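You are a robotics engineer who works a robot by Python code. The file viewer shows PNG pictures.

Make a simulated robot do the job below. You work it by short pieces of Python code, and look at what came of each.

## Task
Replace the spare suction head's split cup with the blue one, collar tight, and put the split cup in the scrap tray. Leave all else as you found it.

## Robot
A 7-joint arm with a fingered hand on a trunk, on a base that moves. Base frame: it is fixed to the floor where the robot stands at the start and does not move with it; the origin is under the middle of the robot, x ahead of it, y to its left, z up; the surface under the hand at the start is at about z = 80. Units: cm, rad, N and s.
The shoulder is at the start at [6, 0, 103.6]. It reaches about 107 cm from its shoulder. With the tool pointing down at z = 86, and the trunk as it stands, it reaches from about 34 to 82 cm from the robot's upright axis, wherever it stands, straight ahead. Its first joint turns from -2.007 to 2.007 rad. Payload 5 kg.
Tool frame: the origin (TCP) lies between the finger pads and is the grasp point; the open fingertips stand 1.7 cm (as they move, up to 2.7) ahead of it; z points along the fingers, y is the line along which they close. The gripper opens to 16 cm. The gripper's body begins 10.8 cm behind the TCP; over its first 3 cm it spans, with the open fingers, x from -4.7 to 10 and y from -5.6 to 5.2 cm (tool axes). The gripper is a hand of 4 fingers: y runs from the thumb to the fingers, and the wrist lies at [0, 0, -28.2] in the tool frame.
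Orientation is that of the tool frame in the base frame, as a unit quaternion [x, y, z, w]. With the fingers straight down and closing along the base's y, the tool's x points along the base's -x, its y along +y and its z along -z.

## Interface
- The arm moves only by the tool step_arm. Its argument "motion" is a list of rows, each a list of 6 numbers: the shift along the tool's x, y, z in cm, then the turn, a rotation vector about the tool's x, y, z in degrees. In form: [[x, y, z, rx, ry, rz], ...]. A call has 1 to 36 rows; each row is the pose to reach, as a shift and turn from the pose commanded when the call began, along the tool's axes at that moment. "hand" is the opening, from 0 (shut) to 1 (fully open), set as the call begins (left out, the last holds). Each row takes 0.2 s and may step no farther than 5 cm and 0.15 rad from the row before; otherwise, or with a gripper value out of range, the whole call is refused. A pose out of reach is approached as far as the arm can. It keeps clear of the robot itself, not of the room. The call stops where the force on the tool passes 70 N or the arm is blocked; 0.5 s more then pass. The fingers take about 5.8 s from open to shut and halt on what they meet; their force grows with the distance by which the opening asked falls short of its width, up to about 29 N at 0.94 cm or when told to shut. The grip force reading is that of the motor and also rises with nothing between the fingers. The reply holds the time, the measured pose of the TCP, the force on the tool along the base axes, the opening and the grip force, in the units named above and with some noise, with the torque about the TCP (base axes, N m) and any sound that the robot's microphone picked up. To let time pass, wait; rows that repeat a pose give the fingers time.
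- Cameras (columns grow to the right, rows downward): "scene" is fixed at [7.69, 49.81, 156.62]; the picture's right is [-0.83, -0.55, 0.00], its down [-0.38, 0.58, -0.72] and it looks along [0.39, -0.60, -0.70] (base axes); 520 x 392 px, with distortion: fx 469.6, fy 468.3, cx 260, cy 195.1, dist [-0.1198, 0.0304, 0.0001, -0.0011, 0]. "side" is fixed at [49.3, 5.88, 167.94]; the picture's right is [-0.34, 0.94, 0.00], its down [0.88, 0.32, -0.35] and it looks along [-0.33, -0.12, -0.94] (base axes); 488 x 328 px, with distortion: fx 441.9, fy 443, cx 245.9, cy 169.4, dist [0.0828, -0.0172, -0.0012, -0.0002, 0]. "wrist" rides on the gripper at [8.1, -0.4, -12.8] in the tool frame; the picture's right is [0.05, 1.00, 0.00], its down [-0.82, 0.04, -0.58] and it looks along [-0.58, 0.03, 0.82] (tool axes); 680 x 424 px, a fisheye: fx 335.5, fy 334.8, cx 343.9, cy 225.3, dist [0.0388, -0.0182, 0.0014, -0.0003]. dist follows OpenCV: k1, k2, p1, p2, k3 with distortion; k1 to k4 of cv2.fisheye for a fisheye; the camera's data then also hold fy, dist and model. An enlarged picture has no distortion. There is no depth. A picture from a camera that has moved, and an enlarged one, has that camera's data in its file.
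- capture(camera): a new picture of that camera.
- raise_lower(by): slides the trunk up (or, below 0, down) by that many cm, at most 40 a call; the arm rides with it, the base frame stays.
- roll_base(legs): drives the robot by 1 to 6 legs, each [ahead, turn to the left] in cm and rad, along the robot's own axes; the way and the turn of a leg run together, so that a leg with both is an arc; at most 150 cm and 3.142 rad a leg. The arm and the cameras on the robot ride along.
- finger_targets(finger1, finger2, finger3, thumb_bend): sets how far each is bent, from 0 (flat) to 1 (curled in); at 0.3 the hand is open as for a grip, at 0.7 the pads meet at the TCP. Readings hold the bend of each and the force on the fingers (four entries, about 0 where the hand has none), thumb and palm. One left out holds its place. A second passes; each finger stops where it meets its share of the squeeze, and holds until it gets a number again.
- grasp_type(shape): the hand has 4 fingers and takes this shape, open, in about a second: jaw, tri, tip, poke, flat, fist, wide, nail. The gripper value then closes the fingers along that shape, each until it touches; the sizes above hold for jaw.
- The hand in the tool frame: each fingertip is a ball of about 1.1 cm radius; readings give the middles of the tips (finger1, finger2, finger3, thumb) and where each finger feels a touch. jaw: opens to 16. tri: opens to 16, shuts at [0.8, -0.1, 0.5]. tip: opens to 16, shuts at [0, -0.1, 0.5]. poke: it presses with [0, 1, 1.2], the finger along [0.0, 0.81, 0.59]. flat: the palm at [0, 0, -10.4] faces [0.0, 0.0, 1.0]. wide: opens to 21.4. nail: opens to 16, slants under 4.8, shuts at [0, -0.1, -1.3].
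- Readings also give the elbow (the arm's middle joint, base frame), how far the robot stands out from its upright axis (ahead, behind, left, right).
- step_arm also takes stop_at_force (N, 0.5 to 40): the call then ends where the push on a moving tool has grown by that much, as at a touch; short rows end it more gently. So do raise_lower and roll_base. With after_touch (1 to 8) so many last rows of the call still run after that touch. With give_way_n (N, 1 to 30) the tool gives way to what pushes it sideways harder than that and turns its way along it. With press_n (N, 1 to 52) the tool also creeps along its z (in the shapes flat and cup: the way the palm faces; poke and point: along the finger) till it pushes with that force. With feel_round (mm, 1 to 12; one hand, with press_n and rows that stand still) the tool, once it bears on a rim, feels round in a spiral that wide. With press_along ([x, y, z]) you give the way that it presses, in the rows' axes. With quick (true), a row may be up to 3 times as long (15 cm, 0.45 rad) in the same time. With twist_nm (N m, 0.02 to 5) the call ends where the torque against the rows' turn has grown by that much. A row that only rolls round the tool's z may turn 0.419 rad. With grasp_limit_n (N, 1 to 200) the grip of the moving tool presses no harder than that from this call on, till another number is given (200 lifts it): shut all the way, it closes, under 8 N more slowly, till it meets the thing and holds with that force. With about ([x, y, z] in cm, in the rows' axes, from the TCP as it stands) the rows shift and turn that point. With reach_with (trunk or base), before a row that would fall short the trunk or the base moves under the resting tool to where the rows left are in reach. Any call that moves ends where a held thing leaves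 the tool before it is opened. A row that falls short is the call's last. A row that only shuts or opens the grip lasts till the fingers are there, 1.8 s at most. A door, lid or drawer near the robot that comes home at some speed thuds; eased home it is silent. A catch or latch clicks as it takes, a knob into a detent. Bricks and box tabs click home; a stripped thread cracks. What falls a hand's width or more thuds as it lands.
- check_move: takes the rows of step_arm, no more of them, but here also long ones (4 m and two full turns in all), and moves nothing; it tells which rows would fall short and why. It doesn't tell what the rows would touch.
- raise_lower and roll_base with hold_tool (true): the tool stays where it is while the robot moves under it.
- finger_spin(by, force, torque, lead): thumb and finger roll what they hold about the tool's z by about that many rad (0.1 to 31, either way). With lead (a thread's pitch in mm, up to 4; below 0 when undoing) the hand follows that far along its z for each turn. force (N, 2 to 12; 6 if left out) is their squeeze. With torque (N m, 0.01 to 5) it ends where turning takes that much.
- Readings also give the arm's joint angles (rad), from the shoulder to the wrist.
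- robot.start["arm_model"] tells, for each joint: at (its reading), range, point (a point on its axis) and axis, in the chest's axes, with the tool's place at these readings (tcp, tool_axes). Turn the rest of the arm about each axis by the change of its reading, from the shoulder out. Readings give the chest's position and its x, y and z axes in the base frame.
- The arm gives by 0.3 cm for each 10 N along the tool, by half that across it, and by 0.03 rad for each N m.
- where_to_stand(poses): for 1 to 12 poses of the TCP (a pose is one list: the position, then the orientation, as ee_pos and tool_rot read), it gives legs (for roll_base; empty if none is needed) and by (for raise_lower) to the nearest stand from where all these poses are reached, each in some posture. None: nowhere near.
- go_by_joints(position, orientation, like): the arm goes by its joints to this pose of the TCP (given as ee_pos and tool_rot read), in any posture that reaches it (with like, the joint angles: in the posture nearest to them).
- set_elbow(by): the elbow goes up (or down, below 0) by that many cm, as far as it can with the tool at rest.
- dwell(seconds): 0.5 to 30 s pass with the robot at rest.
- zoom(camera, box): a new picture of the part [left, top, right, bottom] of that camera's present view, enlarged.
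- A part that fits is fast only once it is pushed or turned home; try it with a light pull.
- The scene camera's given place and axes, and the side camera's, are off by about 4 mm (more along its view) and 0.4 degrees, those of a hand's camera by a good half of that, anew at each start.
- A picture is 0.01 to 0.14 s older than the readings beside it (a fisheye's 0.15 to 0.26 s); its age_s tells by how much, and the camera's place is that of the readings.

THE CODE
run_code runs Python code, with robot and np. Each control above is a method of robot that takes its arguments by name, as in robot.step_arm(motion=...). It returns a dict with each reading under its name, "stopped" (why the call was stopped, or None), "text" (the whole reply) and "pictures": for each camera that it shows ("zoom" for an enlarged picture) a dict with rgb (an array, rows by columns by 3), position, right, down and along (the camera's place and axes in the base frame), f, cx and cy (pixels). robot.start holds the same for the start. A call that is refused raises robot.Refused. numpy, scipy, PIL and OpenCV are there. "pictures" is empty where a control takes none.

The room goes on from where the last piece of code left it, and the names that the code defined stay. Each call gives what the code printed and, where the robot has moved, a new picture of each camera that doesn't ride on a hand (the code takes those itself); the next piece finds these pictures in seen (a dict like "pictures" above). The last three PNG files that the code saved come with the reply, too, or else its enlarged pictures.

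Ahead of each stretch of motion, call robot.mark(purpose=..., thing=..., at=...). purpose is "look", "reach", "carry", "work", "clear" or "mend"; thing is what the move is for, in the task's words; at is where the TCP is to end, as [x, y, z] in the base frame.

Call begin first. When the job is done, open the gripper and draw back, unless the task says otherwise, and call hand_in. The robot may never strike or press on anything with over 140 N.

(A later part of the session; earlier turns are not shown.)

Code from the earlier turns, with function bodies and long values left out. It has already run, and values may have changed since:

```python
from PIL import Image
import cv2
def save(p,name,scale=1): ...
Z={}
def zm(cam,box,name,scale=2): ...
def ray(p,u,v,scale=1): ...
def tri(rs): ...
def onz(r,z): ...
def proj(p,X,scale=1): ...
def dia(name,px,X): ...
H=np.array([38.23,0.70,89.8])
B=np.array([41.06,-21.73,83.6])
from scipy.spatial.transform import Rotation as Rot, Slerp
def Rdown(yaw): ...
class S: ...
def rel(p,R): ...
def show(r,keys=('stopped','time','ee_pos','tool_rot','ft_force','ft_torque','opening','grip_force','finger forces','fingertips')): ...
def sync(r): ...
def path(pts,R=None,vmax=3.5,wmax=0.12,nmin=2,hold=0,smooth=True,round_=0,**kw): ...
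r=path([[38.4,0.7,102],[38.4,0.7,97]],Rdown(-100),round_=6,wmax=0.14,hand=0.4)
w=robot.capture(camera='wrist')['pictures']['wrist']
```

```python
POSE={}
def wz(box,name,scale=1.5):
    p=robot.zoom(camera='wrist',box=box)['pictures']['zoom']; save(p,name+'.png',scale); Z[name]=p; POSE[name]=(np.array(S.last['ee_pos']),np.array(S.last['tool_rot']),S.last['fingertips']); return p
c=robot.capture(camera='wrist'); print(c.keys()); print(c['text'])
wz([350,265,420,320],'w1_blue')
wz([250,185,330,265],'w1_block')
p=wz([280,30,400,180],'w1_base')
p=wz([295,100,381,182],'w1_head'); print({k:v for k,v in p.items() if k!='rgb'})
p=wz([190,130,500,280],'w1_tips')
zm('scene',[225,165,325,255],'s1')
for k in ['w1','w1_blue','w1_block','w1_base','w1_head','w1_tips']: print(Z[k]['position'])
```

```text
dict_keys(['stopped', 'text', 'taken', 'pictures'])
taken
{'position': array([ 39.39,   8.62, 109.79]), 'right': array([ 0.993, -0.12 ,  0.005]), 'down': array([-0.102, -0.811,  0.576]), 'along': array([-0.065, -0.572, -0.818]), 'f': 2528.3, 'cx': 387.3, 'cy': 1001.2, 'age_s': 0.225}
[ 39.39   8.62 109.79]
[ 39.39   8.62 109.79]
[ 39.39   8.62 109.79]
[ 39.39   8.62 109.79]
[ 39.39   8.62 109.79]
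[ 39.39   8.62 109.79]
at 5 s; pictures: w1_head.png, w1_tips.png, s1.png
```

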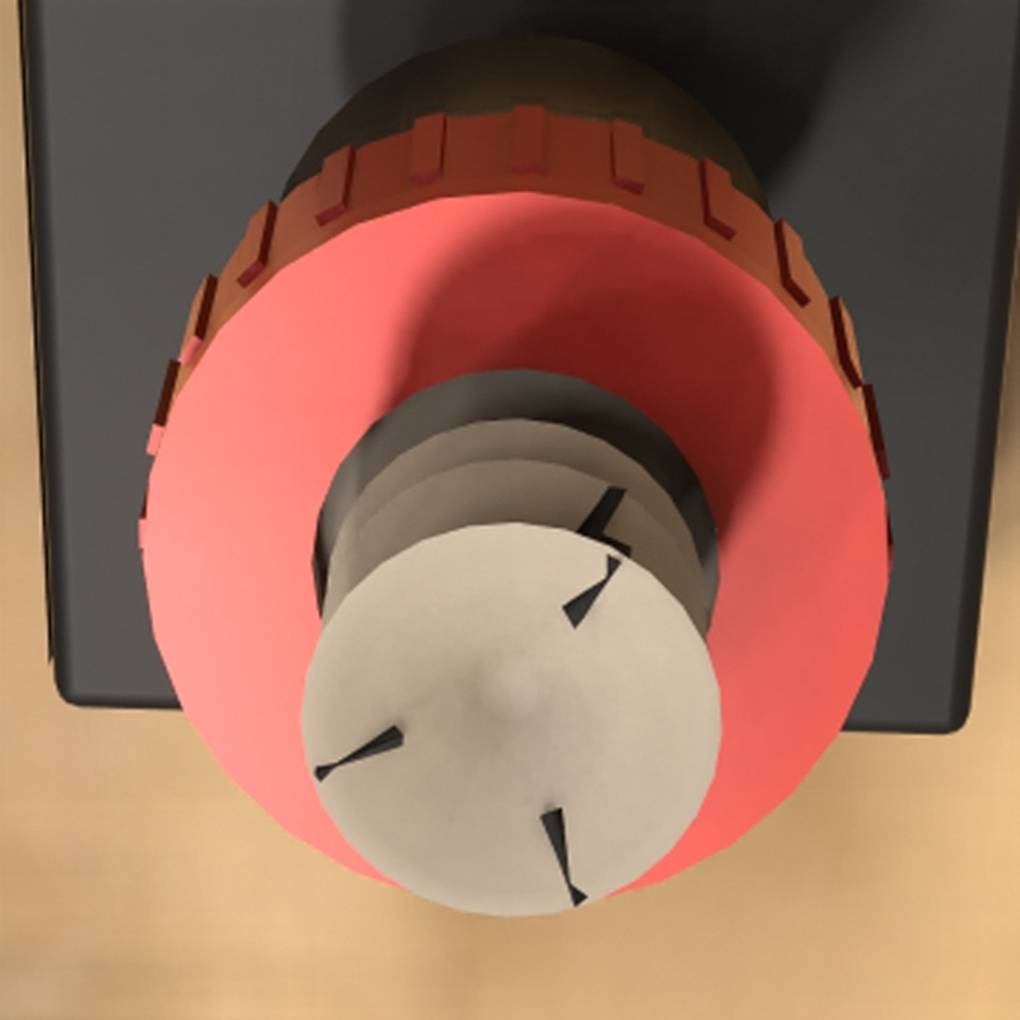

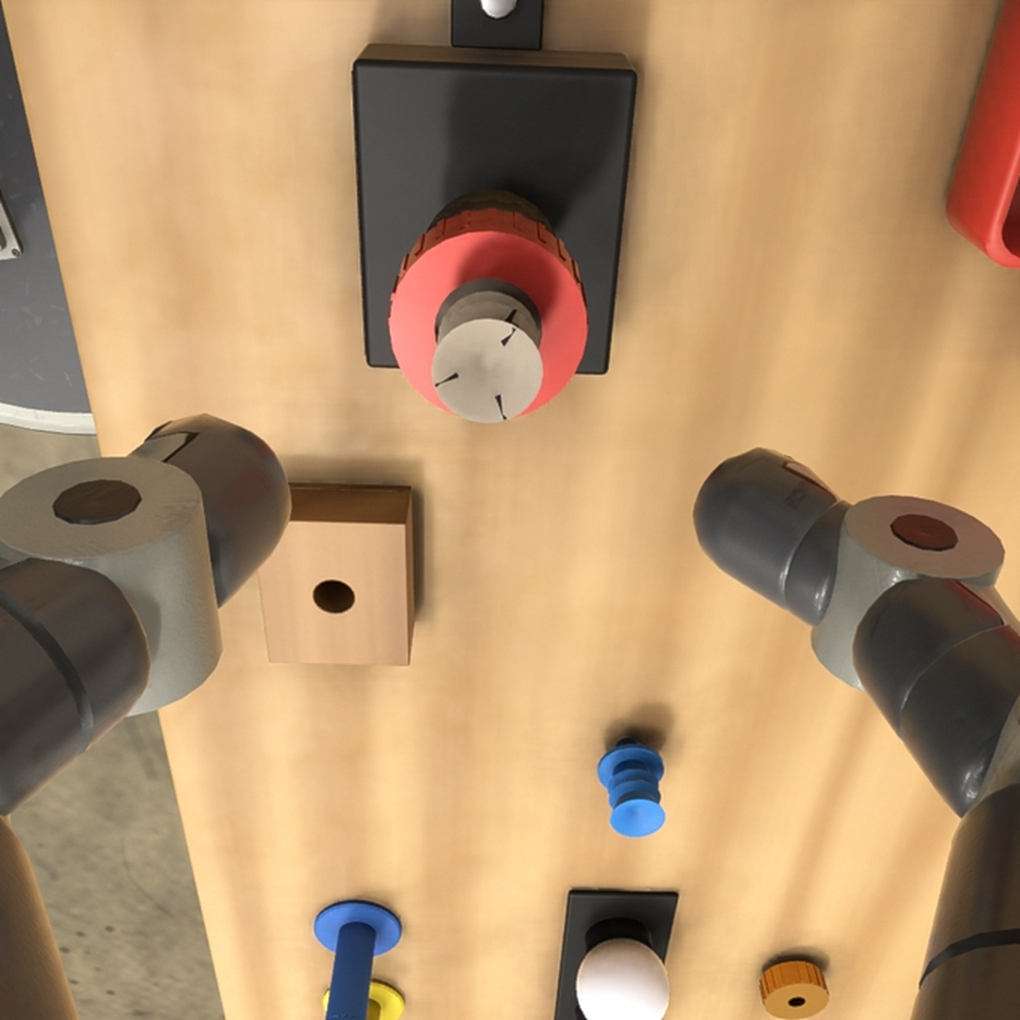

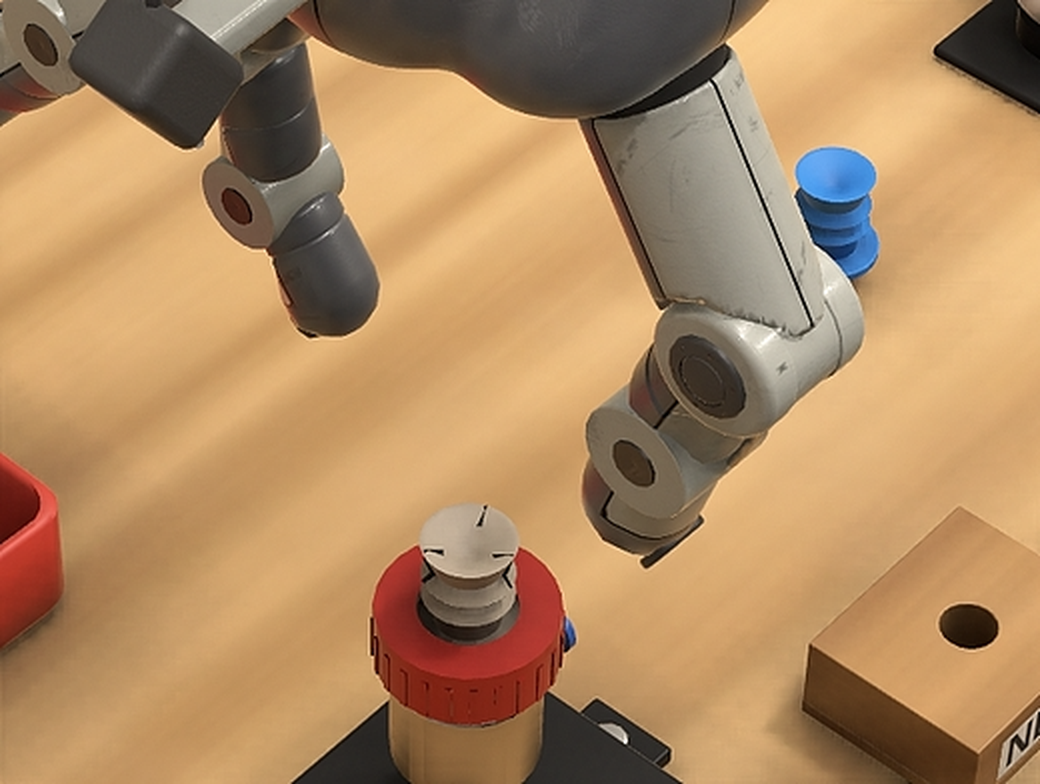

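```python
from scipy.optimize import least_squares
from scipy.ndimage import map_coordinates, gaussian_filter
def circ(c,r,ang,n=(0,0,1)):
    n=np.array(n,float); n/=np.linalg.norm(n)
    e1=np.array([1,0,0])-n*n[0]; e1/=np.linalg.norm(e1); e2=np.cross(n,e1)
    return np.array(c)+r*(np.outer(np.cos(ang),e1)+np.outer(np.sin(ang),e2))
def fitpts(p,uv,r=None,z=None,scale=1,c0=None):
    rs=[ray(p,u,v,scale) for u,v in uv]; o=rs[0][0]; D=np.array([d for _,d in rs])
    def pts(zz): return o+D*((zz-o[2])/D[:,2])[:,None]
    if z is not None:
        Q=pts(z); x0=[*Q[:,:2].mean(0),1]
        s=least_squares(lambda x:np.linalg.norm(Q[:,:2]-x[:2],axis=1)-x[2],x0,loss='soft_l1',f_scale=0.01)
        return np.array([s.x[0],s.x[1],z]),s.x[2],s.fun
    z0=c0[2] if c0 is not None else 88
    s=least_squares(lambda x:np.linalg.norm(pts(x[2])[:,:2]-x[:2],axis=1)-r,[*pts(z0)[:,:2].mean(0),z0],loss='soft_l1',f_scale=0.01)
    return s.x,r,s.fun
def edges(p,c,r,arcs=((0,360),),win=6,step=4,n=(0,0,1)):
    ang=np.radians(np.concatenate([np.arange(a,b,step) for a,b in arcs]))
    uv=proj(p,circ(c,r,ang,n)); uv2=proj(p,circ(c,r,ang+0.01,n)); t=uv2-uv; t/=np.linalg.norm(t,axis=1)[:,None]; nn=np.stack([t[:,1],-t[:,0]],1)
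    im=gaussian_filter(np.asarray(p['rgb'],float),(1,1,0)); out=[]
    ss=np.arange(-win,win+0.01,0.25)
    for q,m in zip(uv,nn):
        L=q+ss[:,None]*m
        if L.min()<1 or L[:,0].max()>im.shape[1]-2 or L[:,1].max()>im.shape[0]-2: continue
        v=np.stack([map_coordinates(im[:,:,k],[L[:,1],L[:,0]],order=1) for k in range(3)],1)
        g=gaussian_filter(np.linalg.norm(np.gradient(v,axis=0),axis=1),2); i=g.argmax()
        if 0<i<len(ss)-1 and g[i]>0.6: out.append(L[i])
    return np.array(out)
def fitc(name,uv0,scale,z=None,r=None,arcs=((0,360),),z0=88,win=5):
    p=Z[name]
    c,rr,_=fitpts(p,uv0,r=r,z=z,scale=scale,c0=[0,0,z0])
    for wv in (win,3):
        E=edges(p,c,rr,arcs,wv); c,rr,res=fitpts(p,E,r=r,z=z,c0=c)
    ok=np.abs(res)<max(0.015,3*np.median(np.abs(res)))
    print(name,c,round(rr,3),'n',len(E),ok.sum(),'res',round(float(np.median(np.abs(res))),4))
    return c,rr,E[ok]
OB={}
OB['cup','w1_head']=fitc('w1_head',[(302,715),(721,720),(512,523),(512,916)],1.5,z=91.8)
OB['col','w1_head']=fitc('w1_head',[(145,550),(889,560),(520,192),(290,832),(790,797)],1.5,z=89.7,arcs=((-70,230),))
OB['cup','w_head']=fitc('w_head',[(343,640),(385,597),(516,735),(475,786),(460,632),(390,748)],2,z=91.8)
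OB['col','w_head']=fitc('w_head',[(470,524),(400,560),(694,780),(620,865),(620,612),(520,829)],2,z=89.7,arcs=((-40,215),))
OB['cup','d_head']=fitc('d_head',[(368,263),(591,263),(479,151),(479,375)],2,z=91.8)
OB['col','d_head']=fitc('d_head',[(273,298),(693,298),(483,87),(483,510)],2,z=89.7)
OB['cup','s_head']=fitc('s_head',[(436,159),(585,159),(510,103),(510,215)],2,z=91.8)
OB['col','s_head']=fitc('s_head',[(367,258),(652,258),(509,365),(410,180),(610,182)],2,z=89.7,arcs=((-20,265),))
OB['blue','s_blue']=fitc('s_blue',[(411,260),(654,267),(525,180),(535,346)],2,z=83.6)
OB['blue','d_blue']=fitc('d_blue',[(278,280),(539,265),(415,144),(400,401)],2,z=83.6)
OB['blue','w_blue']=fitc('w_blue',[(456,655),(495,621),(667,785),(630,819),(600,672),(520,767)],2,z=83.6)
print(proj(Z['w1_blue'],onz(ray(Z['w1_tips'],638,817,1.5),83.6),1.5))
c0=onz(ray(Z['w1_tips'],638,817,1.5),83.6)
OB['blue','w1_blue']=fitc('w1_blue',proj(Z['w1_blue'],circ(c0,1.06,np.arange(6))),1,z=83.6)
ee,q,tips=POSE['w1_tips']; Rm=Rot.from_quat(q)
im=np.array(Image.open('w1_tips.png'))
for t,rad in ((tips[1],1.1),(tips[3],1.3)):
    X=ee+Rm.apply(t); o=Z['w1_tips']['position']; d=X-o; L=np.linalg.norm(d)
    uv=proj(Z['w1_tips'],circ(X-d/L*rad**2/L,rad*np.sqrt(1-rad**2/L**2),np.linspace(0,6.28,60),d),1.5)
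    for u,v in uv: cv2.circle(im,(int(u),int(v)),1,(0,255,0),-1)
Image.fromarray(im).save('o.png')
im=np.array(Image.open('s1.png'))
for t,rad in ((tips[1],1.1),(tips[3],1.3)):
    X=ee+Rm.apply(t); o=Z['s1']['position']; d=X-o; L=np.linalg.norm(d)
    uv=proj(Z['s1'],circ(X,rad,np.linspace(0,6.28,60),d),2)
    for u,v in uv: cv2.circle(im,(int(u),int(v)),1,(0,255,0),-1)
Image.fromarray(im).save('o2.png')
```

```text
w1_head [38.188  0.858 91.8  ] 1.063 n 87 87 res 0.0016
w1_head [38.192  0.86  89.7  ] 2.051 n 71 71 res 0.0034
w_head [38.64   0.789 91.8  ] 1.064 n 90 86 res 0.0004
w_head [38.641  0.792 89.7  ] 2.051 n 60 51 res 0.0032
d_head [38.37   0.814 91.8  ] 1.065 n 88 86 res 0.0022
d_head [38.37   0.814 89.7  ] 2.058 n 88 81 res 0.0058
s_head [38.183  0.423 91.8  ] 1.07 n 90 85 res 0.0028
s_head [38.176  0.444 89.7  ] 2.065 n 65 58 res 0.0025
s_blue [ 40.933 -21.998  83.6  ] 1.067 n 90 89 res 0.0019
d_blue [ 41.251 -21.578  83.6  ] 1.065 n 90 89 res 0.0017
w_blue [ 41.416 -21.625  83.6  ] 1.065 n 90 87 res 0.0027
[[527.527 626.091]]
w1_blue [ 40.967 -21.502  83.6  ] 1.064 n 90 89 res 0.0023
at 5 s; pictures: o.png, o2.png
```

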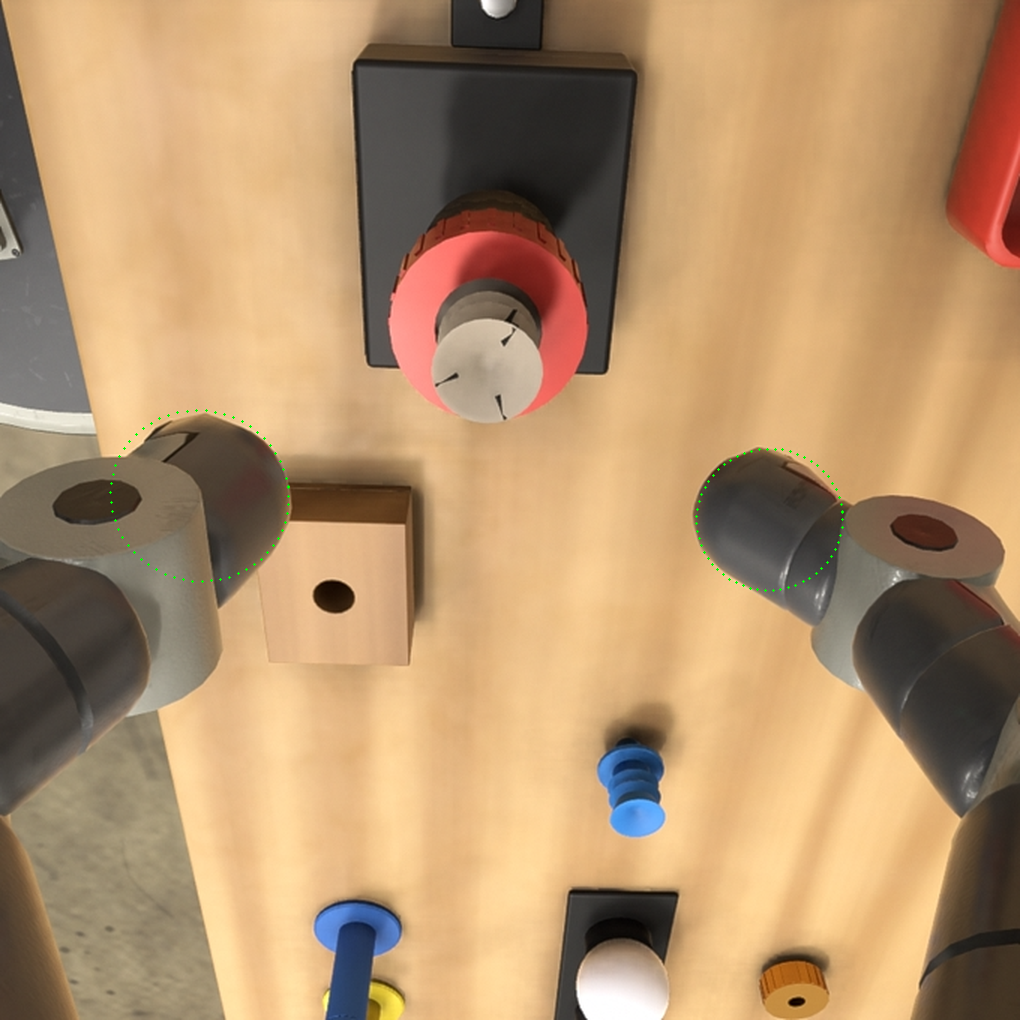

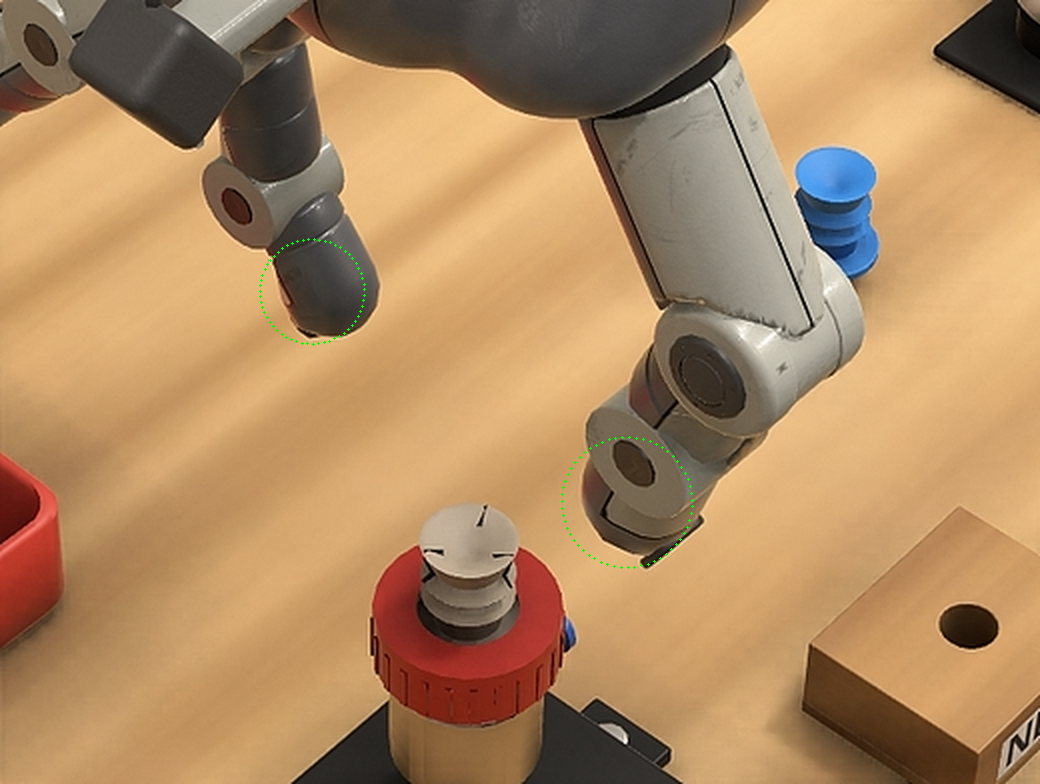

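```python
robot.mark(purpose='reach',thing='collar',at=[38.25,0.9,89.8])
r=path([[38.25,0.92,89.85]],vmax=2.0,hand=0.34,hold=0); show(r)
p=wz([275,130,405,265],'w2_head')
zm('scene',[235,205,305,265],'s2')
OB['cup','w2_head']=fitc('w2_head',proj(p,circ([38.19,0.86,91.8],1.064,np.arange(6))),1,z=91.8,win=16)
OB['col','w2_head']=fitc('w2_head',proj(p,circ([38.19,0.86,89.7],2.05,np.arange(6))),1,z=89.7,win=12,arcs=((-55,215),))
p=wz([230,130,450,280],'w2_tips')
```

```text
time: 6.9
ee_pos: [38.39, 0.83, 89.82]
tool_rot: [0.766, 0.643, 0.0, -0.001]
ft_force: [-0.2, -0.3, 0.0]
ft_torque: [0.03, 0.02, 0.03]
opening: 5.35
grip_force: 0.0
shape: tip
bend: [0.01, 0.57, 0.01, 0.57]
finger forces: [0.0, 0.0, 0.1, 0.0, 0.0, 0.0]
fingertips: [[3.0, 12.5, -1.49], [-0.05, 3.7, 0.59], [-3.04, 12.54, -1.54], [0.01, -3.83, 0.35]]
joint angles: [0.138, -0.07, 0.161, 2.407, -0.232, 0.937, -0.066]
elbow: [7.07, 0.52, 142.58]
joints allow a turn about the tool's z of: [2.967, -2.967]
trunk travel left (down, up): [-64.5, 34.5]
robot x, y, heading: [0.13, -0.06, 0.002]
stands out: [52.8, 30.2, 34.5, 34.5]
chest position: [0.01, 0.11, 103.45]
chest axes: [[1.0, 0.0, 0.0001], [0.0, 1.0, -0.0001], [-0.0001, 0.0001, 1.0]]
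w2_head [38.191  0.918 91.8  ] 1.055 n 11 11 res 0.007
w2_head [38.253  1.008 89.7  ] 2.037 n 15 15 res 0.011
at 7 s; pictures: scene, side, w2_head.png, s2.png, w2_tips.png
```

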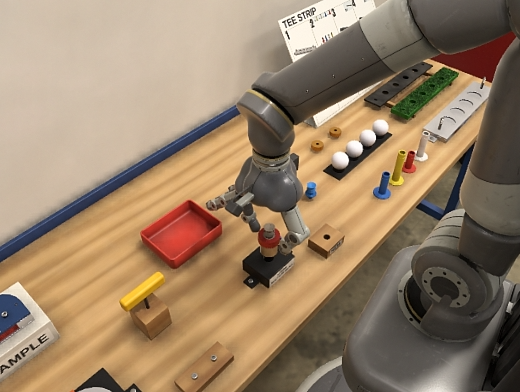

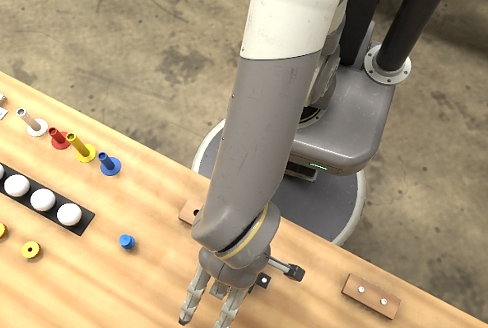

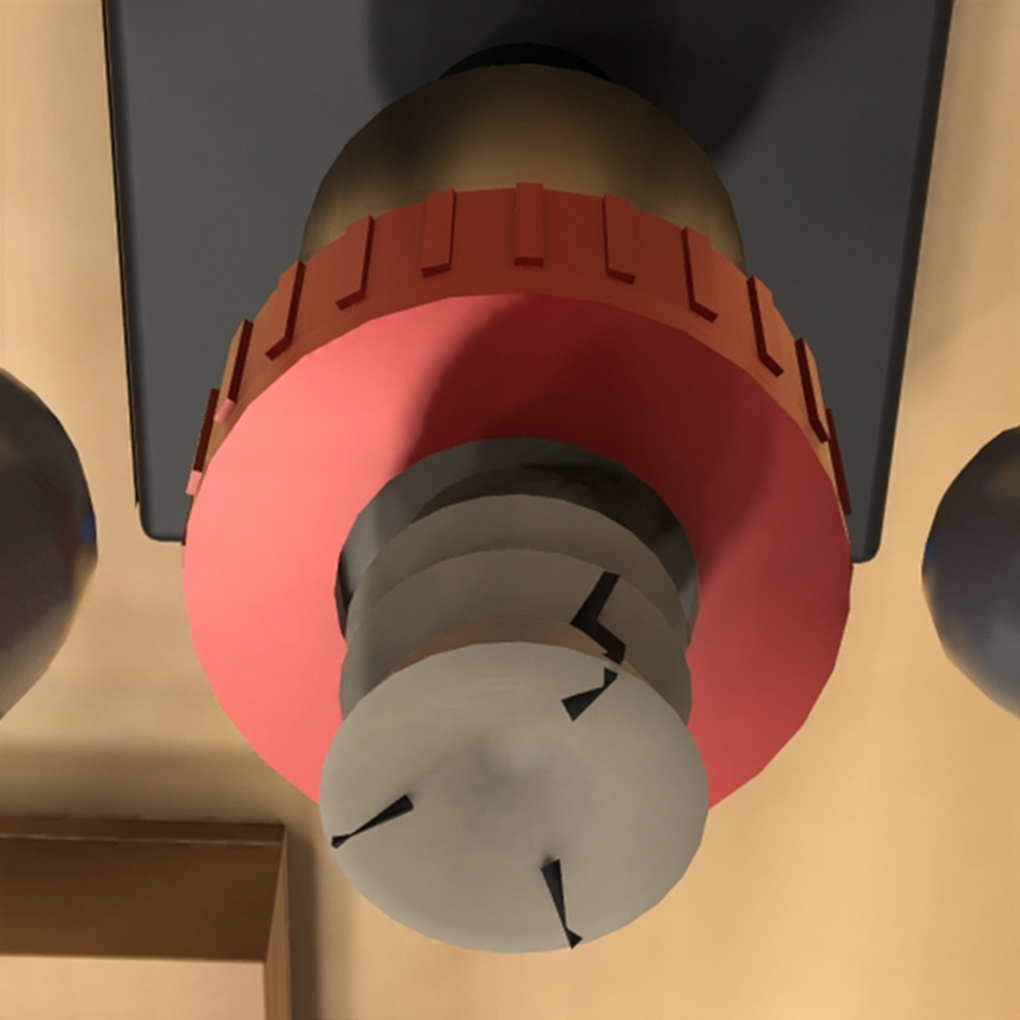

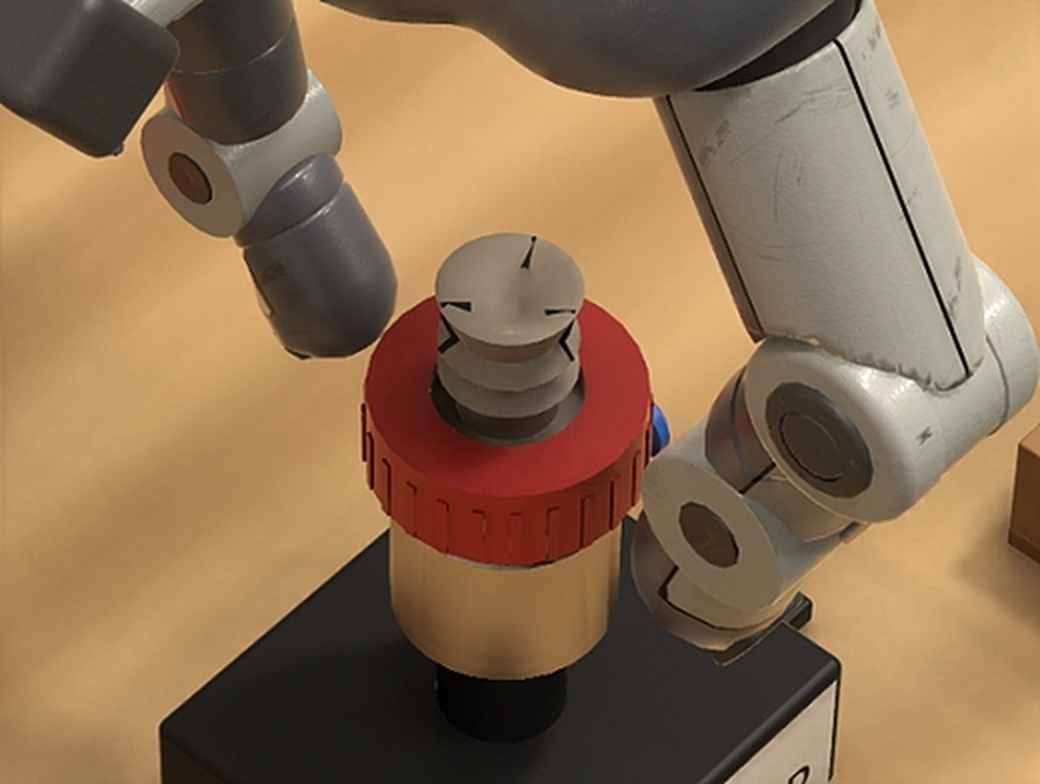

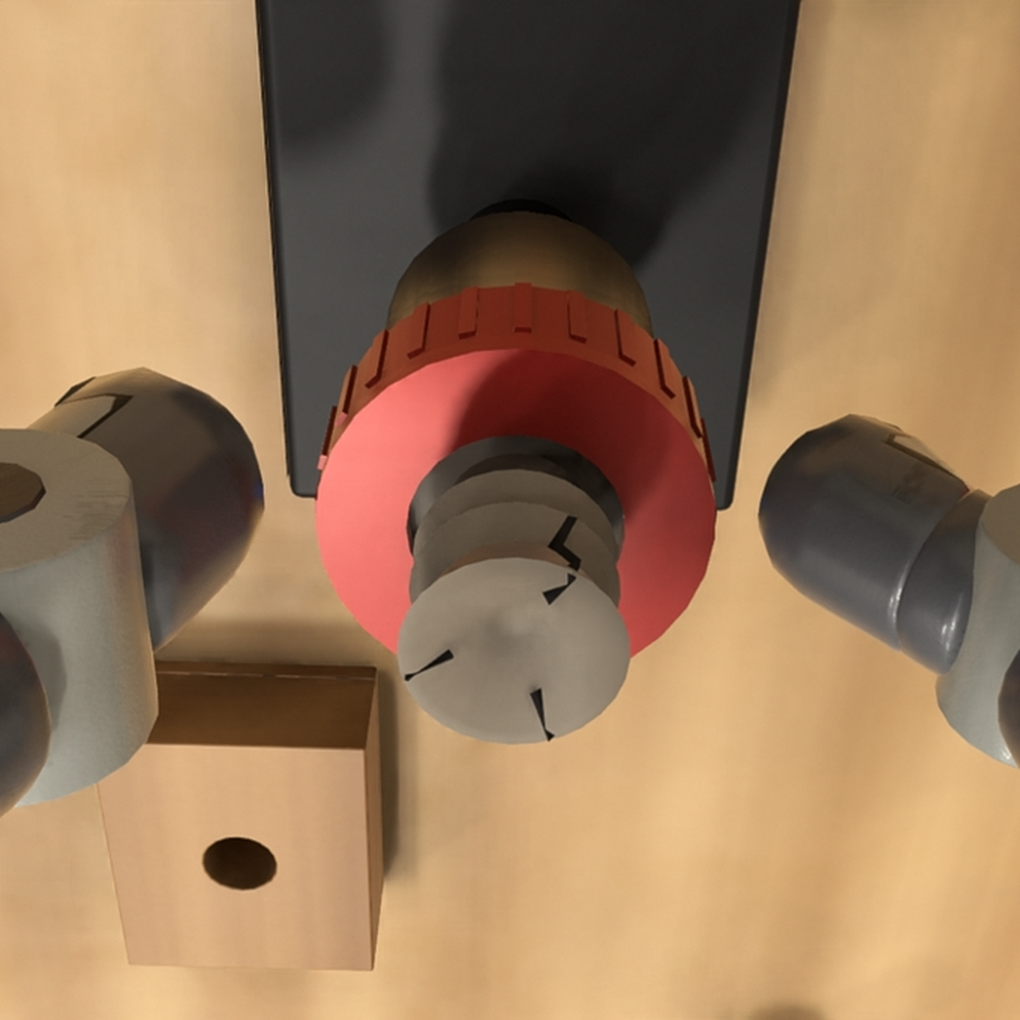

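```python
OB['cup','w2_head']=fitc('w2_head',[(320,795),(708,800),(515,642),(515,952)],1.5,z=91.8)
OB['col','w2_head']=fitc('w2_head',[(184,570),(852,580),(520,294),(262,758),(770,762)],1.5,z=89.7,arcs=((-55,215),))
a=fitc('w2_head',[(320,795),(708,800),(515,642),(515,952)],1.5,r=1.064)
a=fitc('w2_head',[(184,570),(852,580),(520,294),(262,758),(770,762)],1.5,r=2.051,arcs=((-55,215),))
a=fitc('w2_head',[(336,585),(700,590),(520,438),(390,480),(650,488)],1.5,z=89.7,arcs=((-10,170),))
print(Z['w2_head']['position'],Z['w2_tips']['position'])
def intool(name,X):
    ee,q,_=POSE[name]; return Rot.from_quat(q).inv().apply(np.array(X)-ee)
for k in ('w1_head','w2_head'): print(intool(k,Z[k]['position']), [Rot.from_quat(POSE[k][1]).inv().apply(Z[k][a]) for a in ('right','down','along')])
print(Rot.from_quat(robot.start['tool_rot']).inv().apply(Z['w_head']['position']-np.array(robot.start['ee_pos'])))
print(intool('w2_head',OB['col','w2_head'][0]))
print(S.last['pictures'].keys(), [ (k,v['position']) for k,v in S.last['pictures'].items()])
print(repr(Z['w1']['right'].tolist()),Z['w1']['down'].tolist())
```

```text
w2_head [38.312  1.101 91.8  ] 1.056 n 88 86 res 0.0016
w2_head [38.314  1.096 89.7  ] 2.038 n 66 66 res 0.0038
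w2_head [38.303  1.038 91.716] 1.064 n 88 86 res 0.0016
w2_head [38.307  1.044 89.617] 2.051 n 66 66 res 0.0038
w2_head [38.314  1.1   89.7  ] 1.113 n 45 45 res 0.0026
[ 39.42   9.05 102.43] [ 39.42   9.05 102.43]
[  8.06   -0.323 -12.859] [array([ 0.051,  0.999, -0.002]), array([-0.817,  0.04 , -0.576]), array([-0.575,  0.031,  0.818])]
[  8.29   -0.429 -12.599] [array([ 0.053,  0.999, -0.002]), array([-0.815,  0.042, -0.577]), array([-0.576,  0.032,  0.817])]
[  7.919  -0.346 -12.77 ]
[ 0.249 -0.12   0.121]
dict_keys([]) []
[0.9927, -0.1205, 0.0052] [-0.1015, -0.8114, 0.5756]
at 7 s; pictures: none, as the robot has not moved
```

```python
CAMP=np.array([8.08,-0.27,-12.85])
M=np.array([[0.052,0.9986,-0.002],[-0.816,0.041,-0.5765],[-0.5757,0.0315,0.817]]); U,_,Vt=np.linalg.svd(M); CAMR=U@Vt
def remount(name,p0=None,R0=None):
    p0=S.p if p0 is None else p0; R0=S.R if R0 is None else R0
    p=dict(Z[name]); p['position']=p0+R0.apply(CAMP)
    for a,v in zip(('right','down','along'),CAMR): p[a]=R0.apply(v)
    Z[name]=p; POSE[name]=(np.array(p0),R0.as_quat(),POSE[name][2]); return p
def tipsover(name,scale=1.5,out='o.png',extra=[]):
    ee,q,tips=POSE[name]; Rm=Rot.from_quat(q); im=np.array(Image.open(name+'.png'))
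    for t,rad in ((tips[1],1.1),(tips[3],1.3)):
        X=ee+Rm.apply(t); o=Z[name]['position']; d=X-o; L=np.linalg.norm(d)
        for u,v in proj(Z[name],circ(X-d/L*rad**2/L,rad*np.sqrt(1-rad**2/L**2),np.linspace(0,6.28,60),d),scale): cv2.circle(im,(int(round(u)),int(round(v))),1,(0,255,0),-1)
    for X in extra:
        for u,v in proj(Z[name],X,scale): cv2.circle(im,(int(round(u)),int(round(v))),1,(0,255,255),-1)
    Image.fromarray(im).save(out)
remount('w2_head'); remount('w2_tips')
a=fitc('w2_head',[(184,570),(852,580),(520,294),(262,758),(770,762)],1.5,r=2.051,arcs=((-55,215),))
print(intool('w2_head',a[0])); COL0=a[0]
A=np.linspace(0,6.28,90)
tipsover('w2_tips',extra=[circ(a[0],2.05,A),circ(a[0]-[0,0,1.5],2.05,A)])
```

```text
w2_head [38.28   0.913 89.891] 2.051 n 66 66 res 0.0038
[-0.002  0.031 -0.041]
at 7 s; pictures: o.png
```

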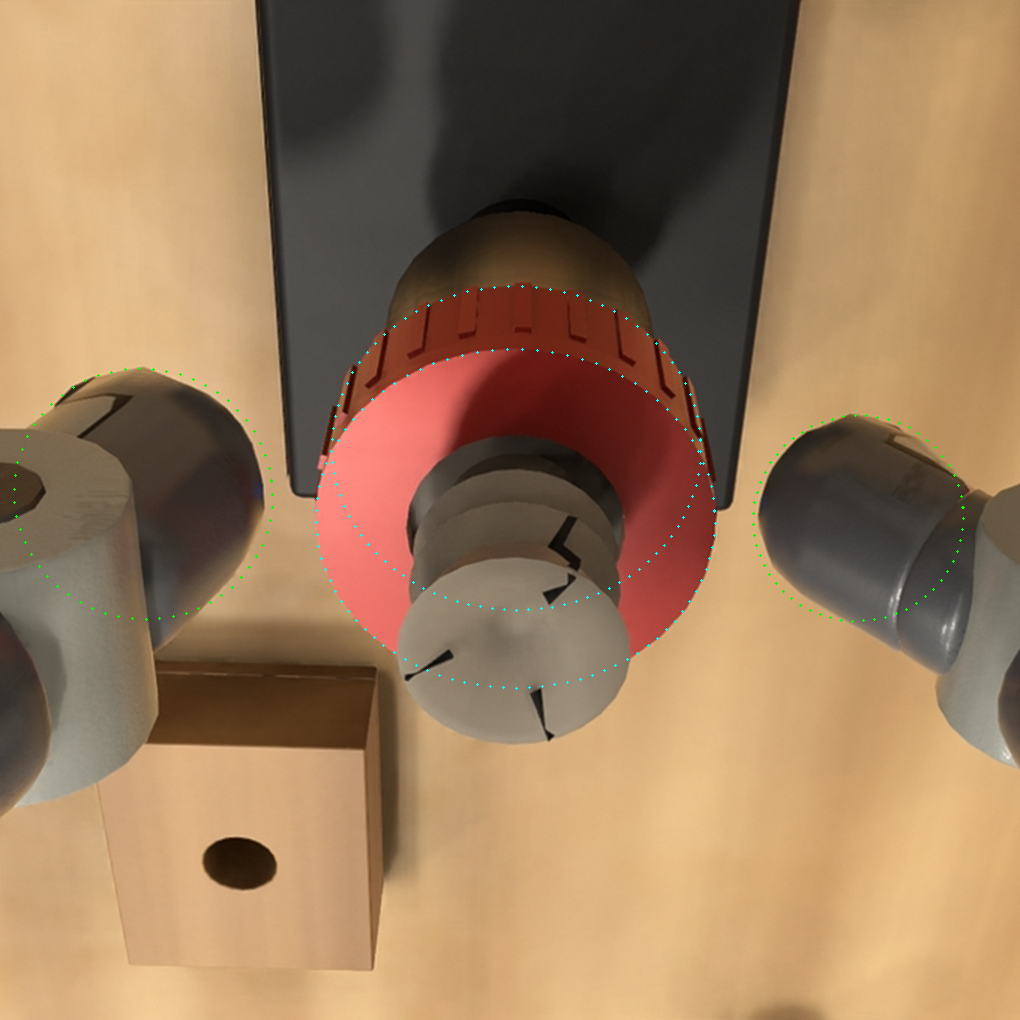

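```python
robot.mark(purpose='work',thing='collar',at=[38.25,0.92,90.05])
r=robot.finger_spin(by=-6.28,force=8,torque=0.8,lead=-2); S.last=r; show(r)
p=wz([275,130,405,265],'w3_head')
zm('scene',[235,205,305,265],'s3')
```

```text
time: 38.4
ee_pos: [38.36, 1.06, 90.01]
tool_rot: [0.766, 0.643, 0.001, -0.001]
ft_force: [-0.3, -0.1, 0.7]
mean force: [-0.05, -0.2, -0.36]
ft_torque: [-0.01, -0.01, -0.03]
opening: 4.72
grip_force: 0.0
shape: tip
bend: [0.06, 0.58, 0.06, 0.58]
finger forces: [0.1, 0.1, 0.0, 0.0, 0.0, 0.0]
fingertips: [[2.98, 11.85, -0.98], [0.03, 3.36, 0.69], [-3.0, 11.9, -1.04], [0.05, -3.69, 0.39]]
joint angles: [0.079, -0.075, 0.105, 2.405, -0.236, 0.942, -0.059]
elbow: [7.3, 0.26, 142.53]
trunk travel left (down, up): [-64.5, 34.5]
robot x, y, heading: [0.13, -0.06, 0.002]
stands out: [52.3, 30.2, 34.5, 34.5]
chest position: [0.02, 0.11, 103.45]
chest axes: [[1.0, 0.0, 0.0], [0.0, 1.0, -0.0001], [0.0, 0.0001, 1.0]]
fingers rolled: -6.283
strokes: 4
at 38 s; pictures: scene, side, w3_head.png, s3.png
```

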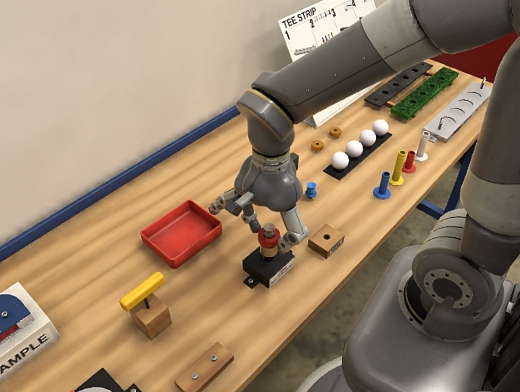

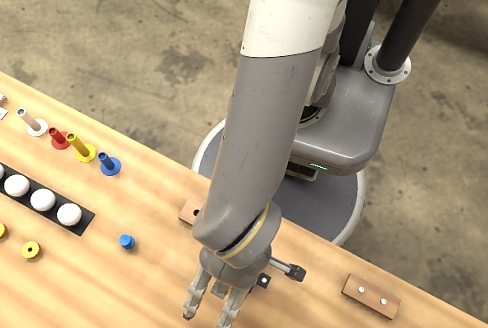

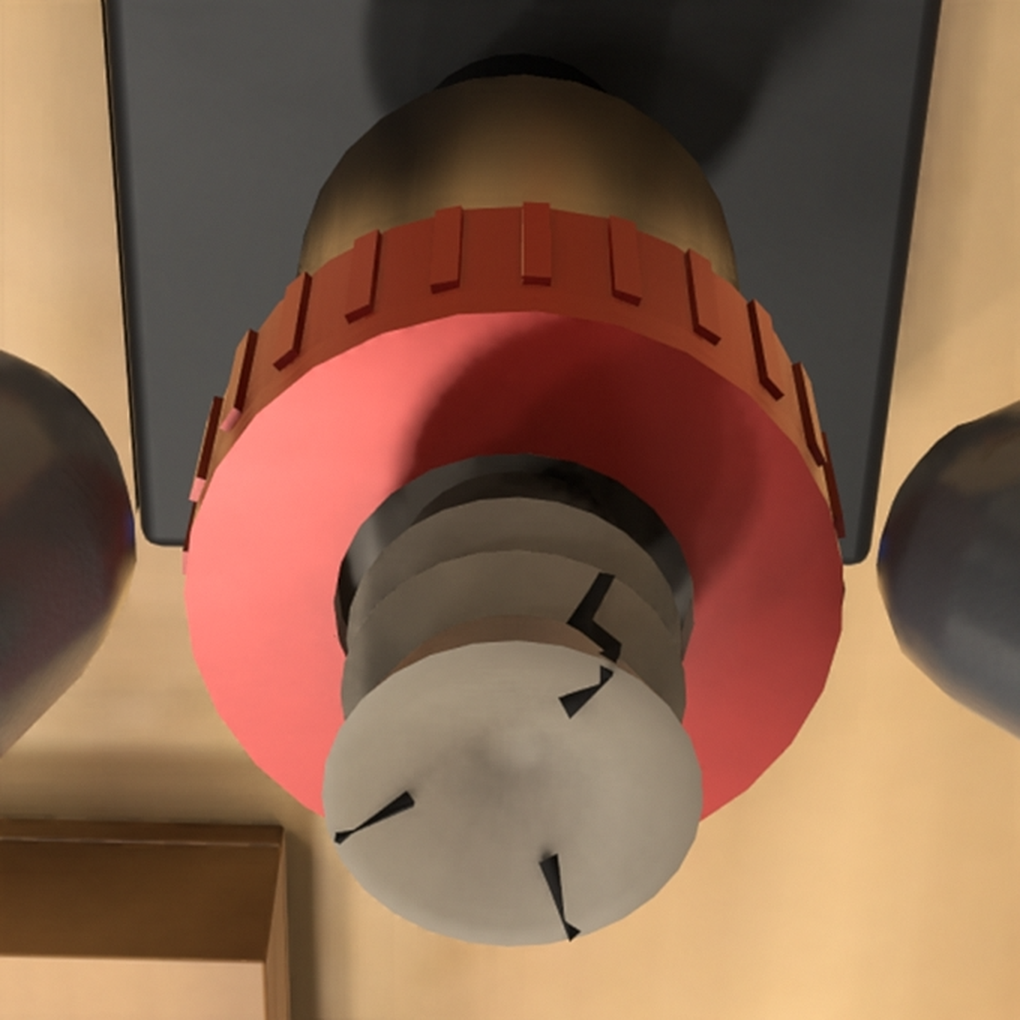

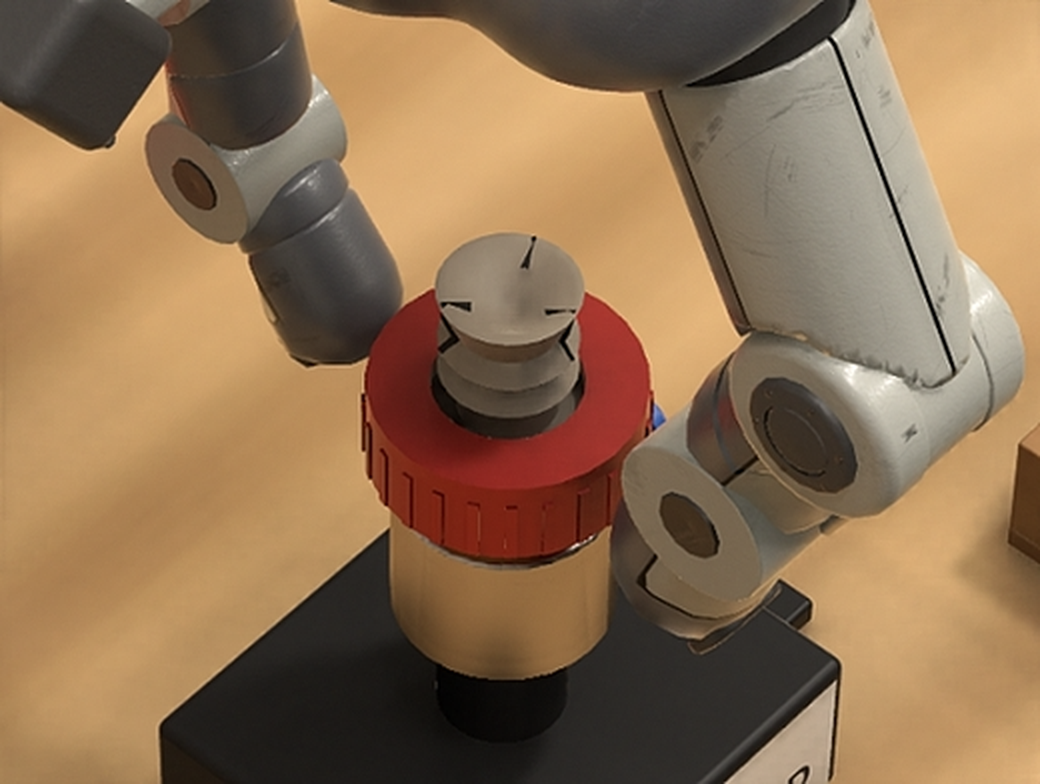

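```python
def zat(name,c,xy):
    o=Z[name]['position']; d=np.array(c)-o; t=((np.array(xy)-o[:2])@d[:2])/(d[:2]@d[:2]); return o+d*t
a2=fitc('s2',[(367,388),(652,388),(509,495),(410,310),(610,312)],2,z=89.7,arcs=((20,160),))
a3=fitc('s3',[(367,380),(652,380),(509,487),(410,302),(610,304)],2,z=89.7,arcs=((20,160),))
print(zat('s3',a3[0],a2[0][:2]))
S.p=np.array([38.25,0.92,90.05])
remount('w3_head')
a=fitc('w3_head',[(186,590),(843,600),(520,312),(262,775),(770,772)],1.5,r=2.051,arcs=((-55,215),)); print(intool('w3_head',a[0]))
b=fitc('w3_head',[(324,790),(702,795),(515,642),(515,945)],1.5,r=1.064)
b0=fitc('w2_head',[(320,795),(708,800),(515,642),(515,952)],1.5,r=1.064)
print(b[0]-a[0], b0[0]-COL0)
```

```text
s2 [38.18  0.45 89.7 ] 2.064 n 32 30 res 0.0042
s3 [38.253  0.316 89.7  ] 2.087 n 31 26 res 0.0038
[38.173  0.446 89.875]
w3_head [38.24   0.748 89.982] 2.051 n 67 67 res 0.0043
[-0.171  0.02   0.068]
w3_head [38.244  0.748 91.936] 1.064 n 90 87 res 0.0022
w2_head [38.273  0.909 91.991] 1.064 n 87 85 res 0.0016
[0.004 0.    1.955] [-0.007 -0.004  2.1  ]
at 38 s; pictures: none, as the robot has not moved
```

```python
robot.mark(purpose='work',thing='collar',at=[38.25,0.92,90.5])
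r=robot.finger_spin(by=-25,force=6,lead=-1.6); S.last=r; show(r)
p=wz([275,130,405,265],'w4_head')
zm('scene',[235,205,305,265],'s4')
```

```text
time: 106.4
ee_pos: [38.39, 0.93, 90.49]
tool_rot: [-0.422, 0.907, 0.006, 0.001]
ft_force: [0.3, 0.5, -0.3]
mean force: [-0.12, -0.17, 0.12]
ft_torque: [-0.01, 0.01, -0.01]
opening: 4.54
grip_force: 0.1
shape: tip
bend: [0.04, 0.58, 0.04, 0.59]
finger forces: [0.0, 0.0, 0.0, 0.0, 0.1, 0.1]
fingertips: [[3.02, 12.18, -1.26], [0.03, 3.36, 0.69], [-2.99, 12.22, -1.17], [-0.01, -3.59, 0.42]]
joint angles: [-0.141, -0.08, -0.117, 2.396, -0.253, 0.963, -2.676]
elbow: [6.76, -0.38, 142.37]
trunk travel left (down, up): [-64.5, 34.5]
robot x, y, heading: [0.13, -0.06, 0.002]
stands out: [45.9, 30.2, 34.5, 34.5]
chest position: [0.02, 0.11, 103.45]
chest axes: [[1.0, 0.0, 0.0], [0.0, 1.0, -0.0001], [0.0, 0.0001, 1.0]]
fingers rolled: -18.326
strokes: 7
at 106 s; pictures: scene, side, w4_head.png, s4.png
```

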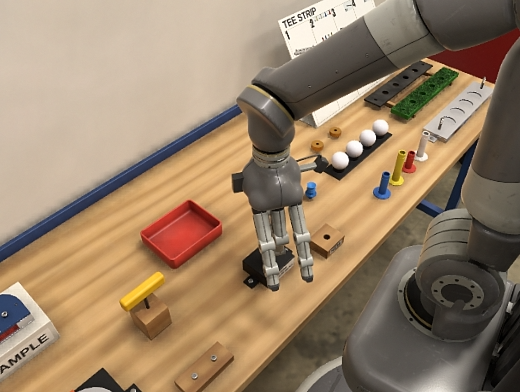

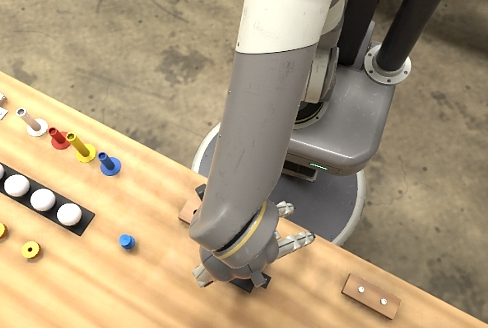

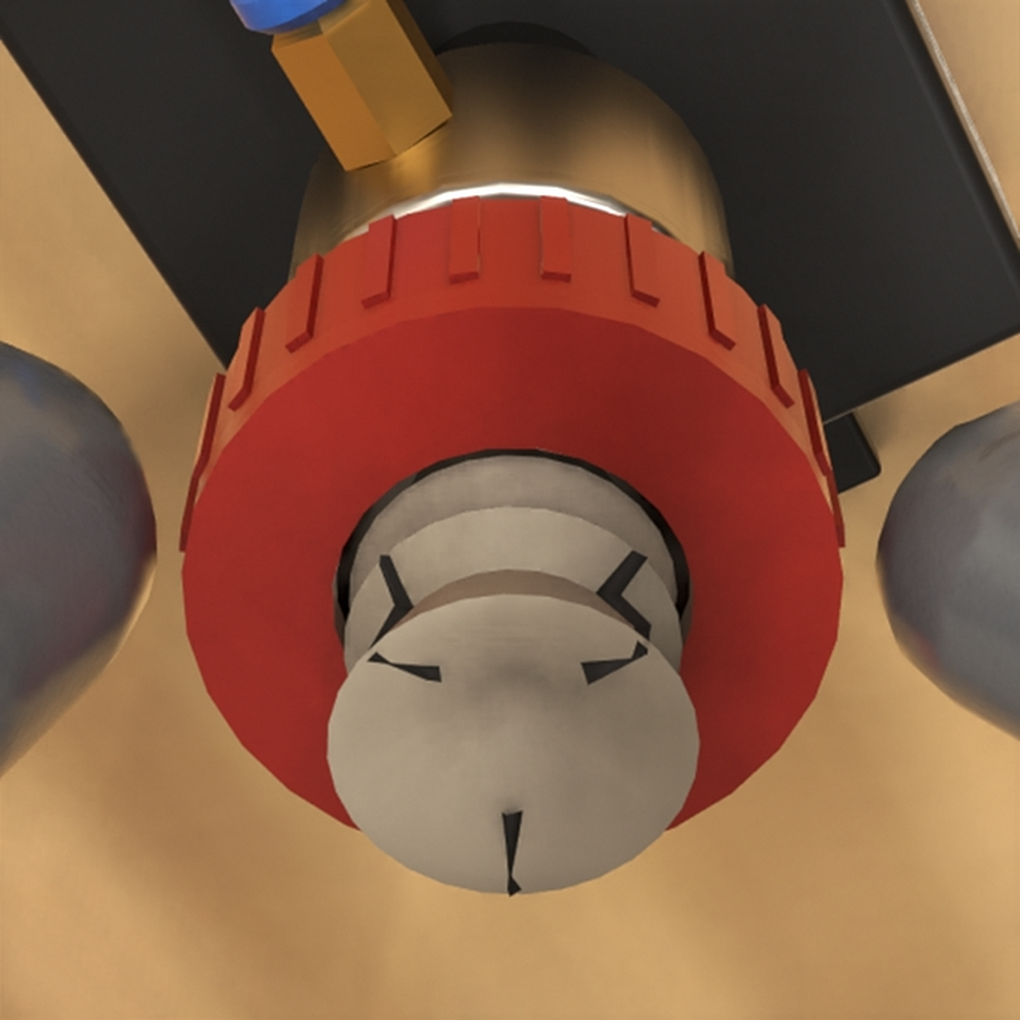

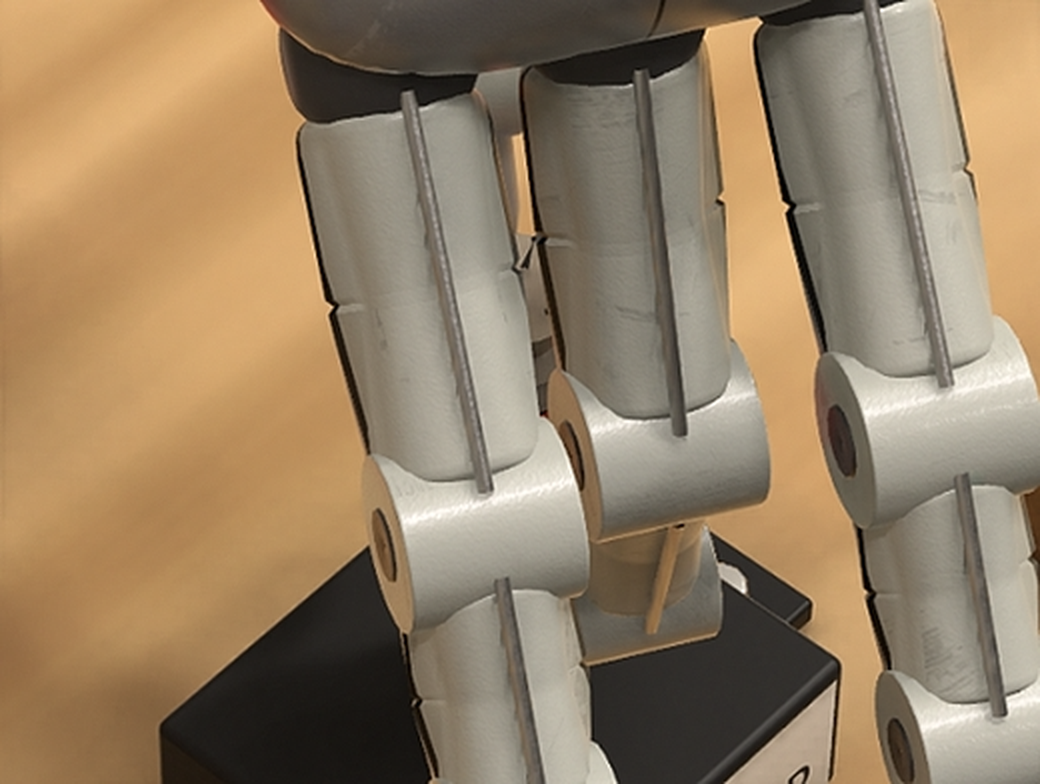

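```python
print(r['stopped'],r.keys())
sync(r); remount('w4_head')
a=fitc('w4_head',[(183,580),(842,585),(520,307),(262,768),(770,762)],1.5,r=2.051,arcs=((95,365),)); print(intool('w4_head',a[0]))
b=fitc('w4_head',[(328,740),(699,745),(515,594),(490,892)],1.5,r=1.064)
print(b[0]-a[0]); print(S.R.apply([0,0,1]))
```

```text
None dict_keys(['stopped', 'text', 'time', 'ee_pos', 'tool_rot', 'ft_force', 'mean force', 'ft_torque', 'opening', 'grip_force', 'shape', 'bend', 'finger forces', 'fingertips', 'joint angles', 'elbow', 'trunk travel left (down, up)', 'robot x, y, heading', 'stands out', 'chest position', 'chest axes', 'fingers rolled', 'strokes', 'pictures'])
w4_head [38.469  1.042 90.41 ] 2.051 n 65 64 res 0.0033
[-0.136  0.011  0.081]
w4_head [38.468  1.035 91.945] 1.064 n 88 88 res 0.0023
[-0.001 -0.007  1.535]
[-0.003  0.012 -1.   ]
at 106 s; pictures: none, as the robot has not moved
```

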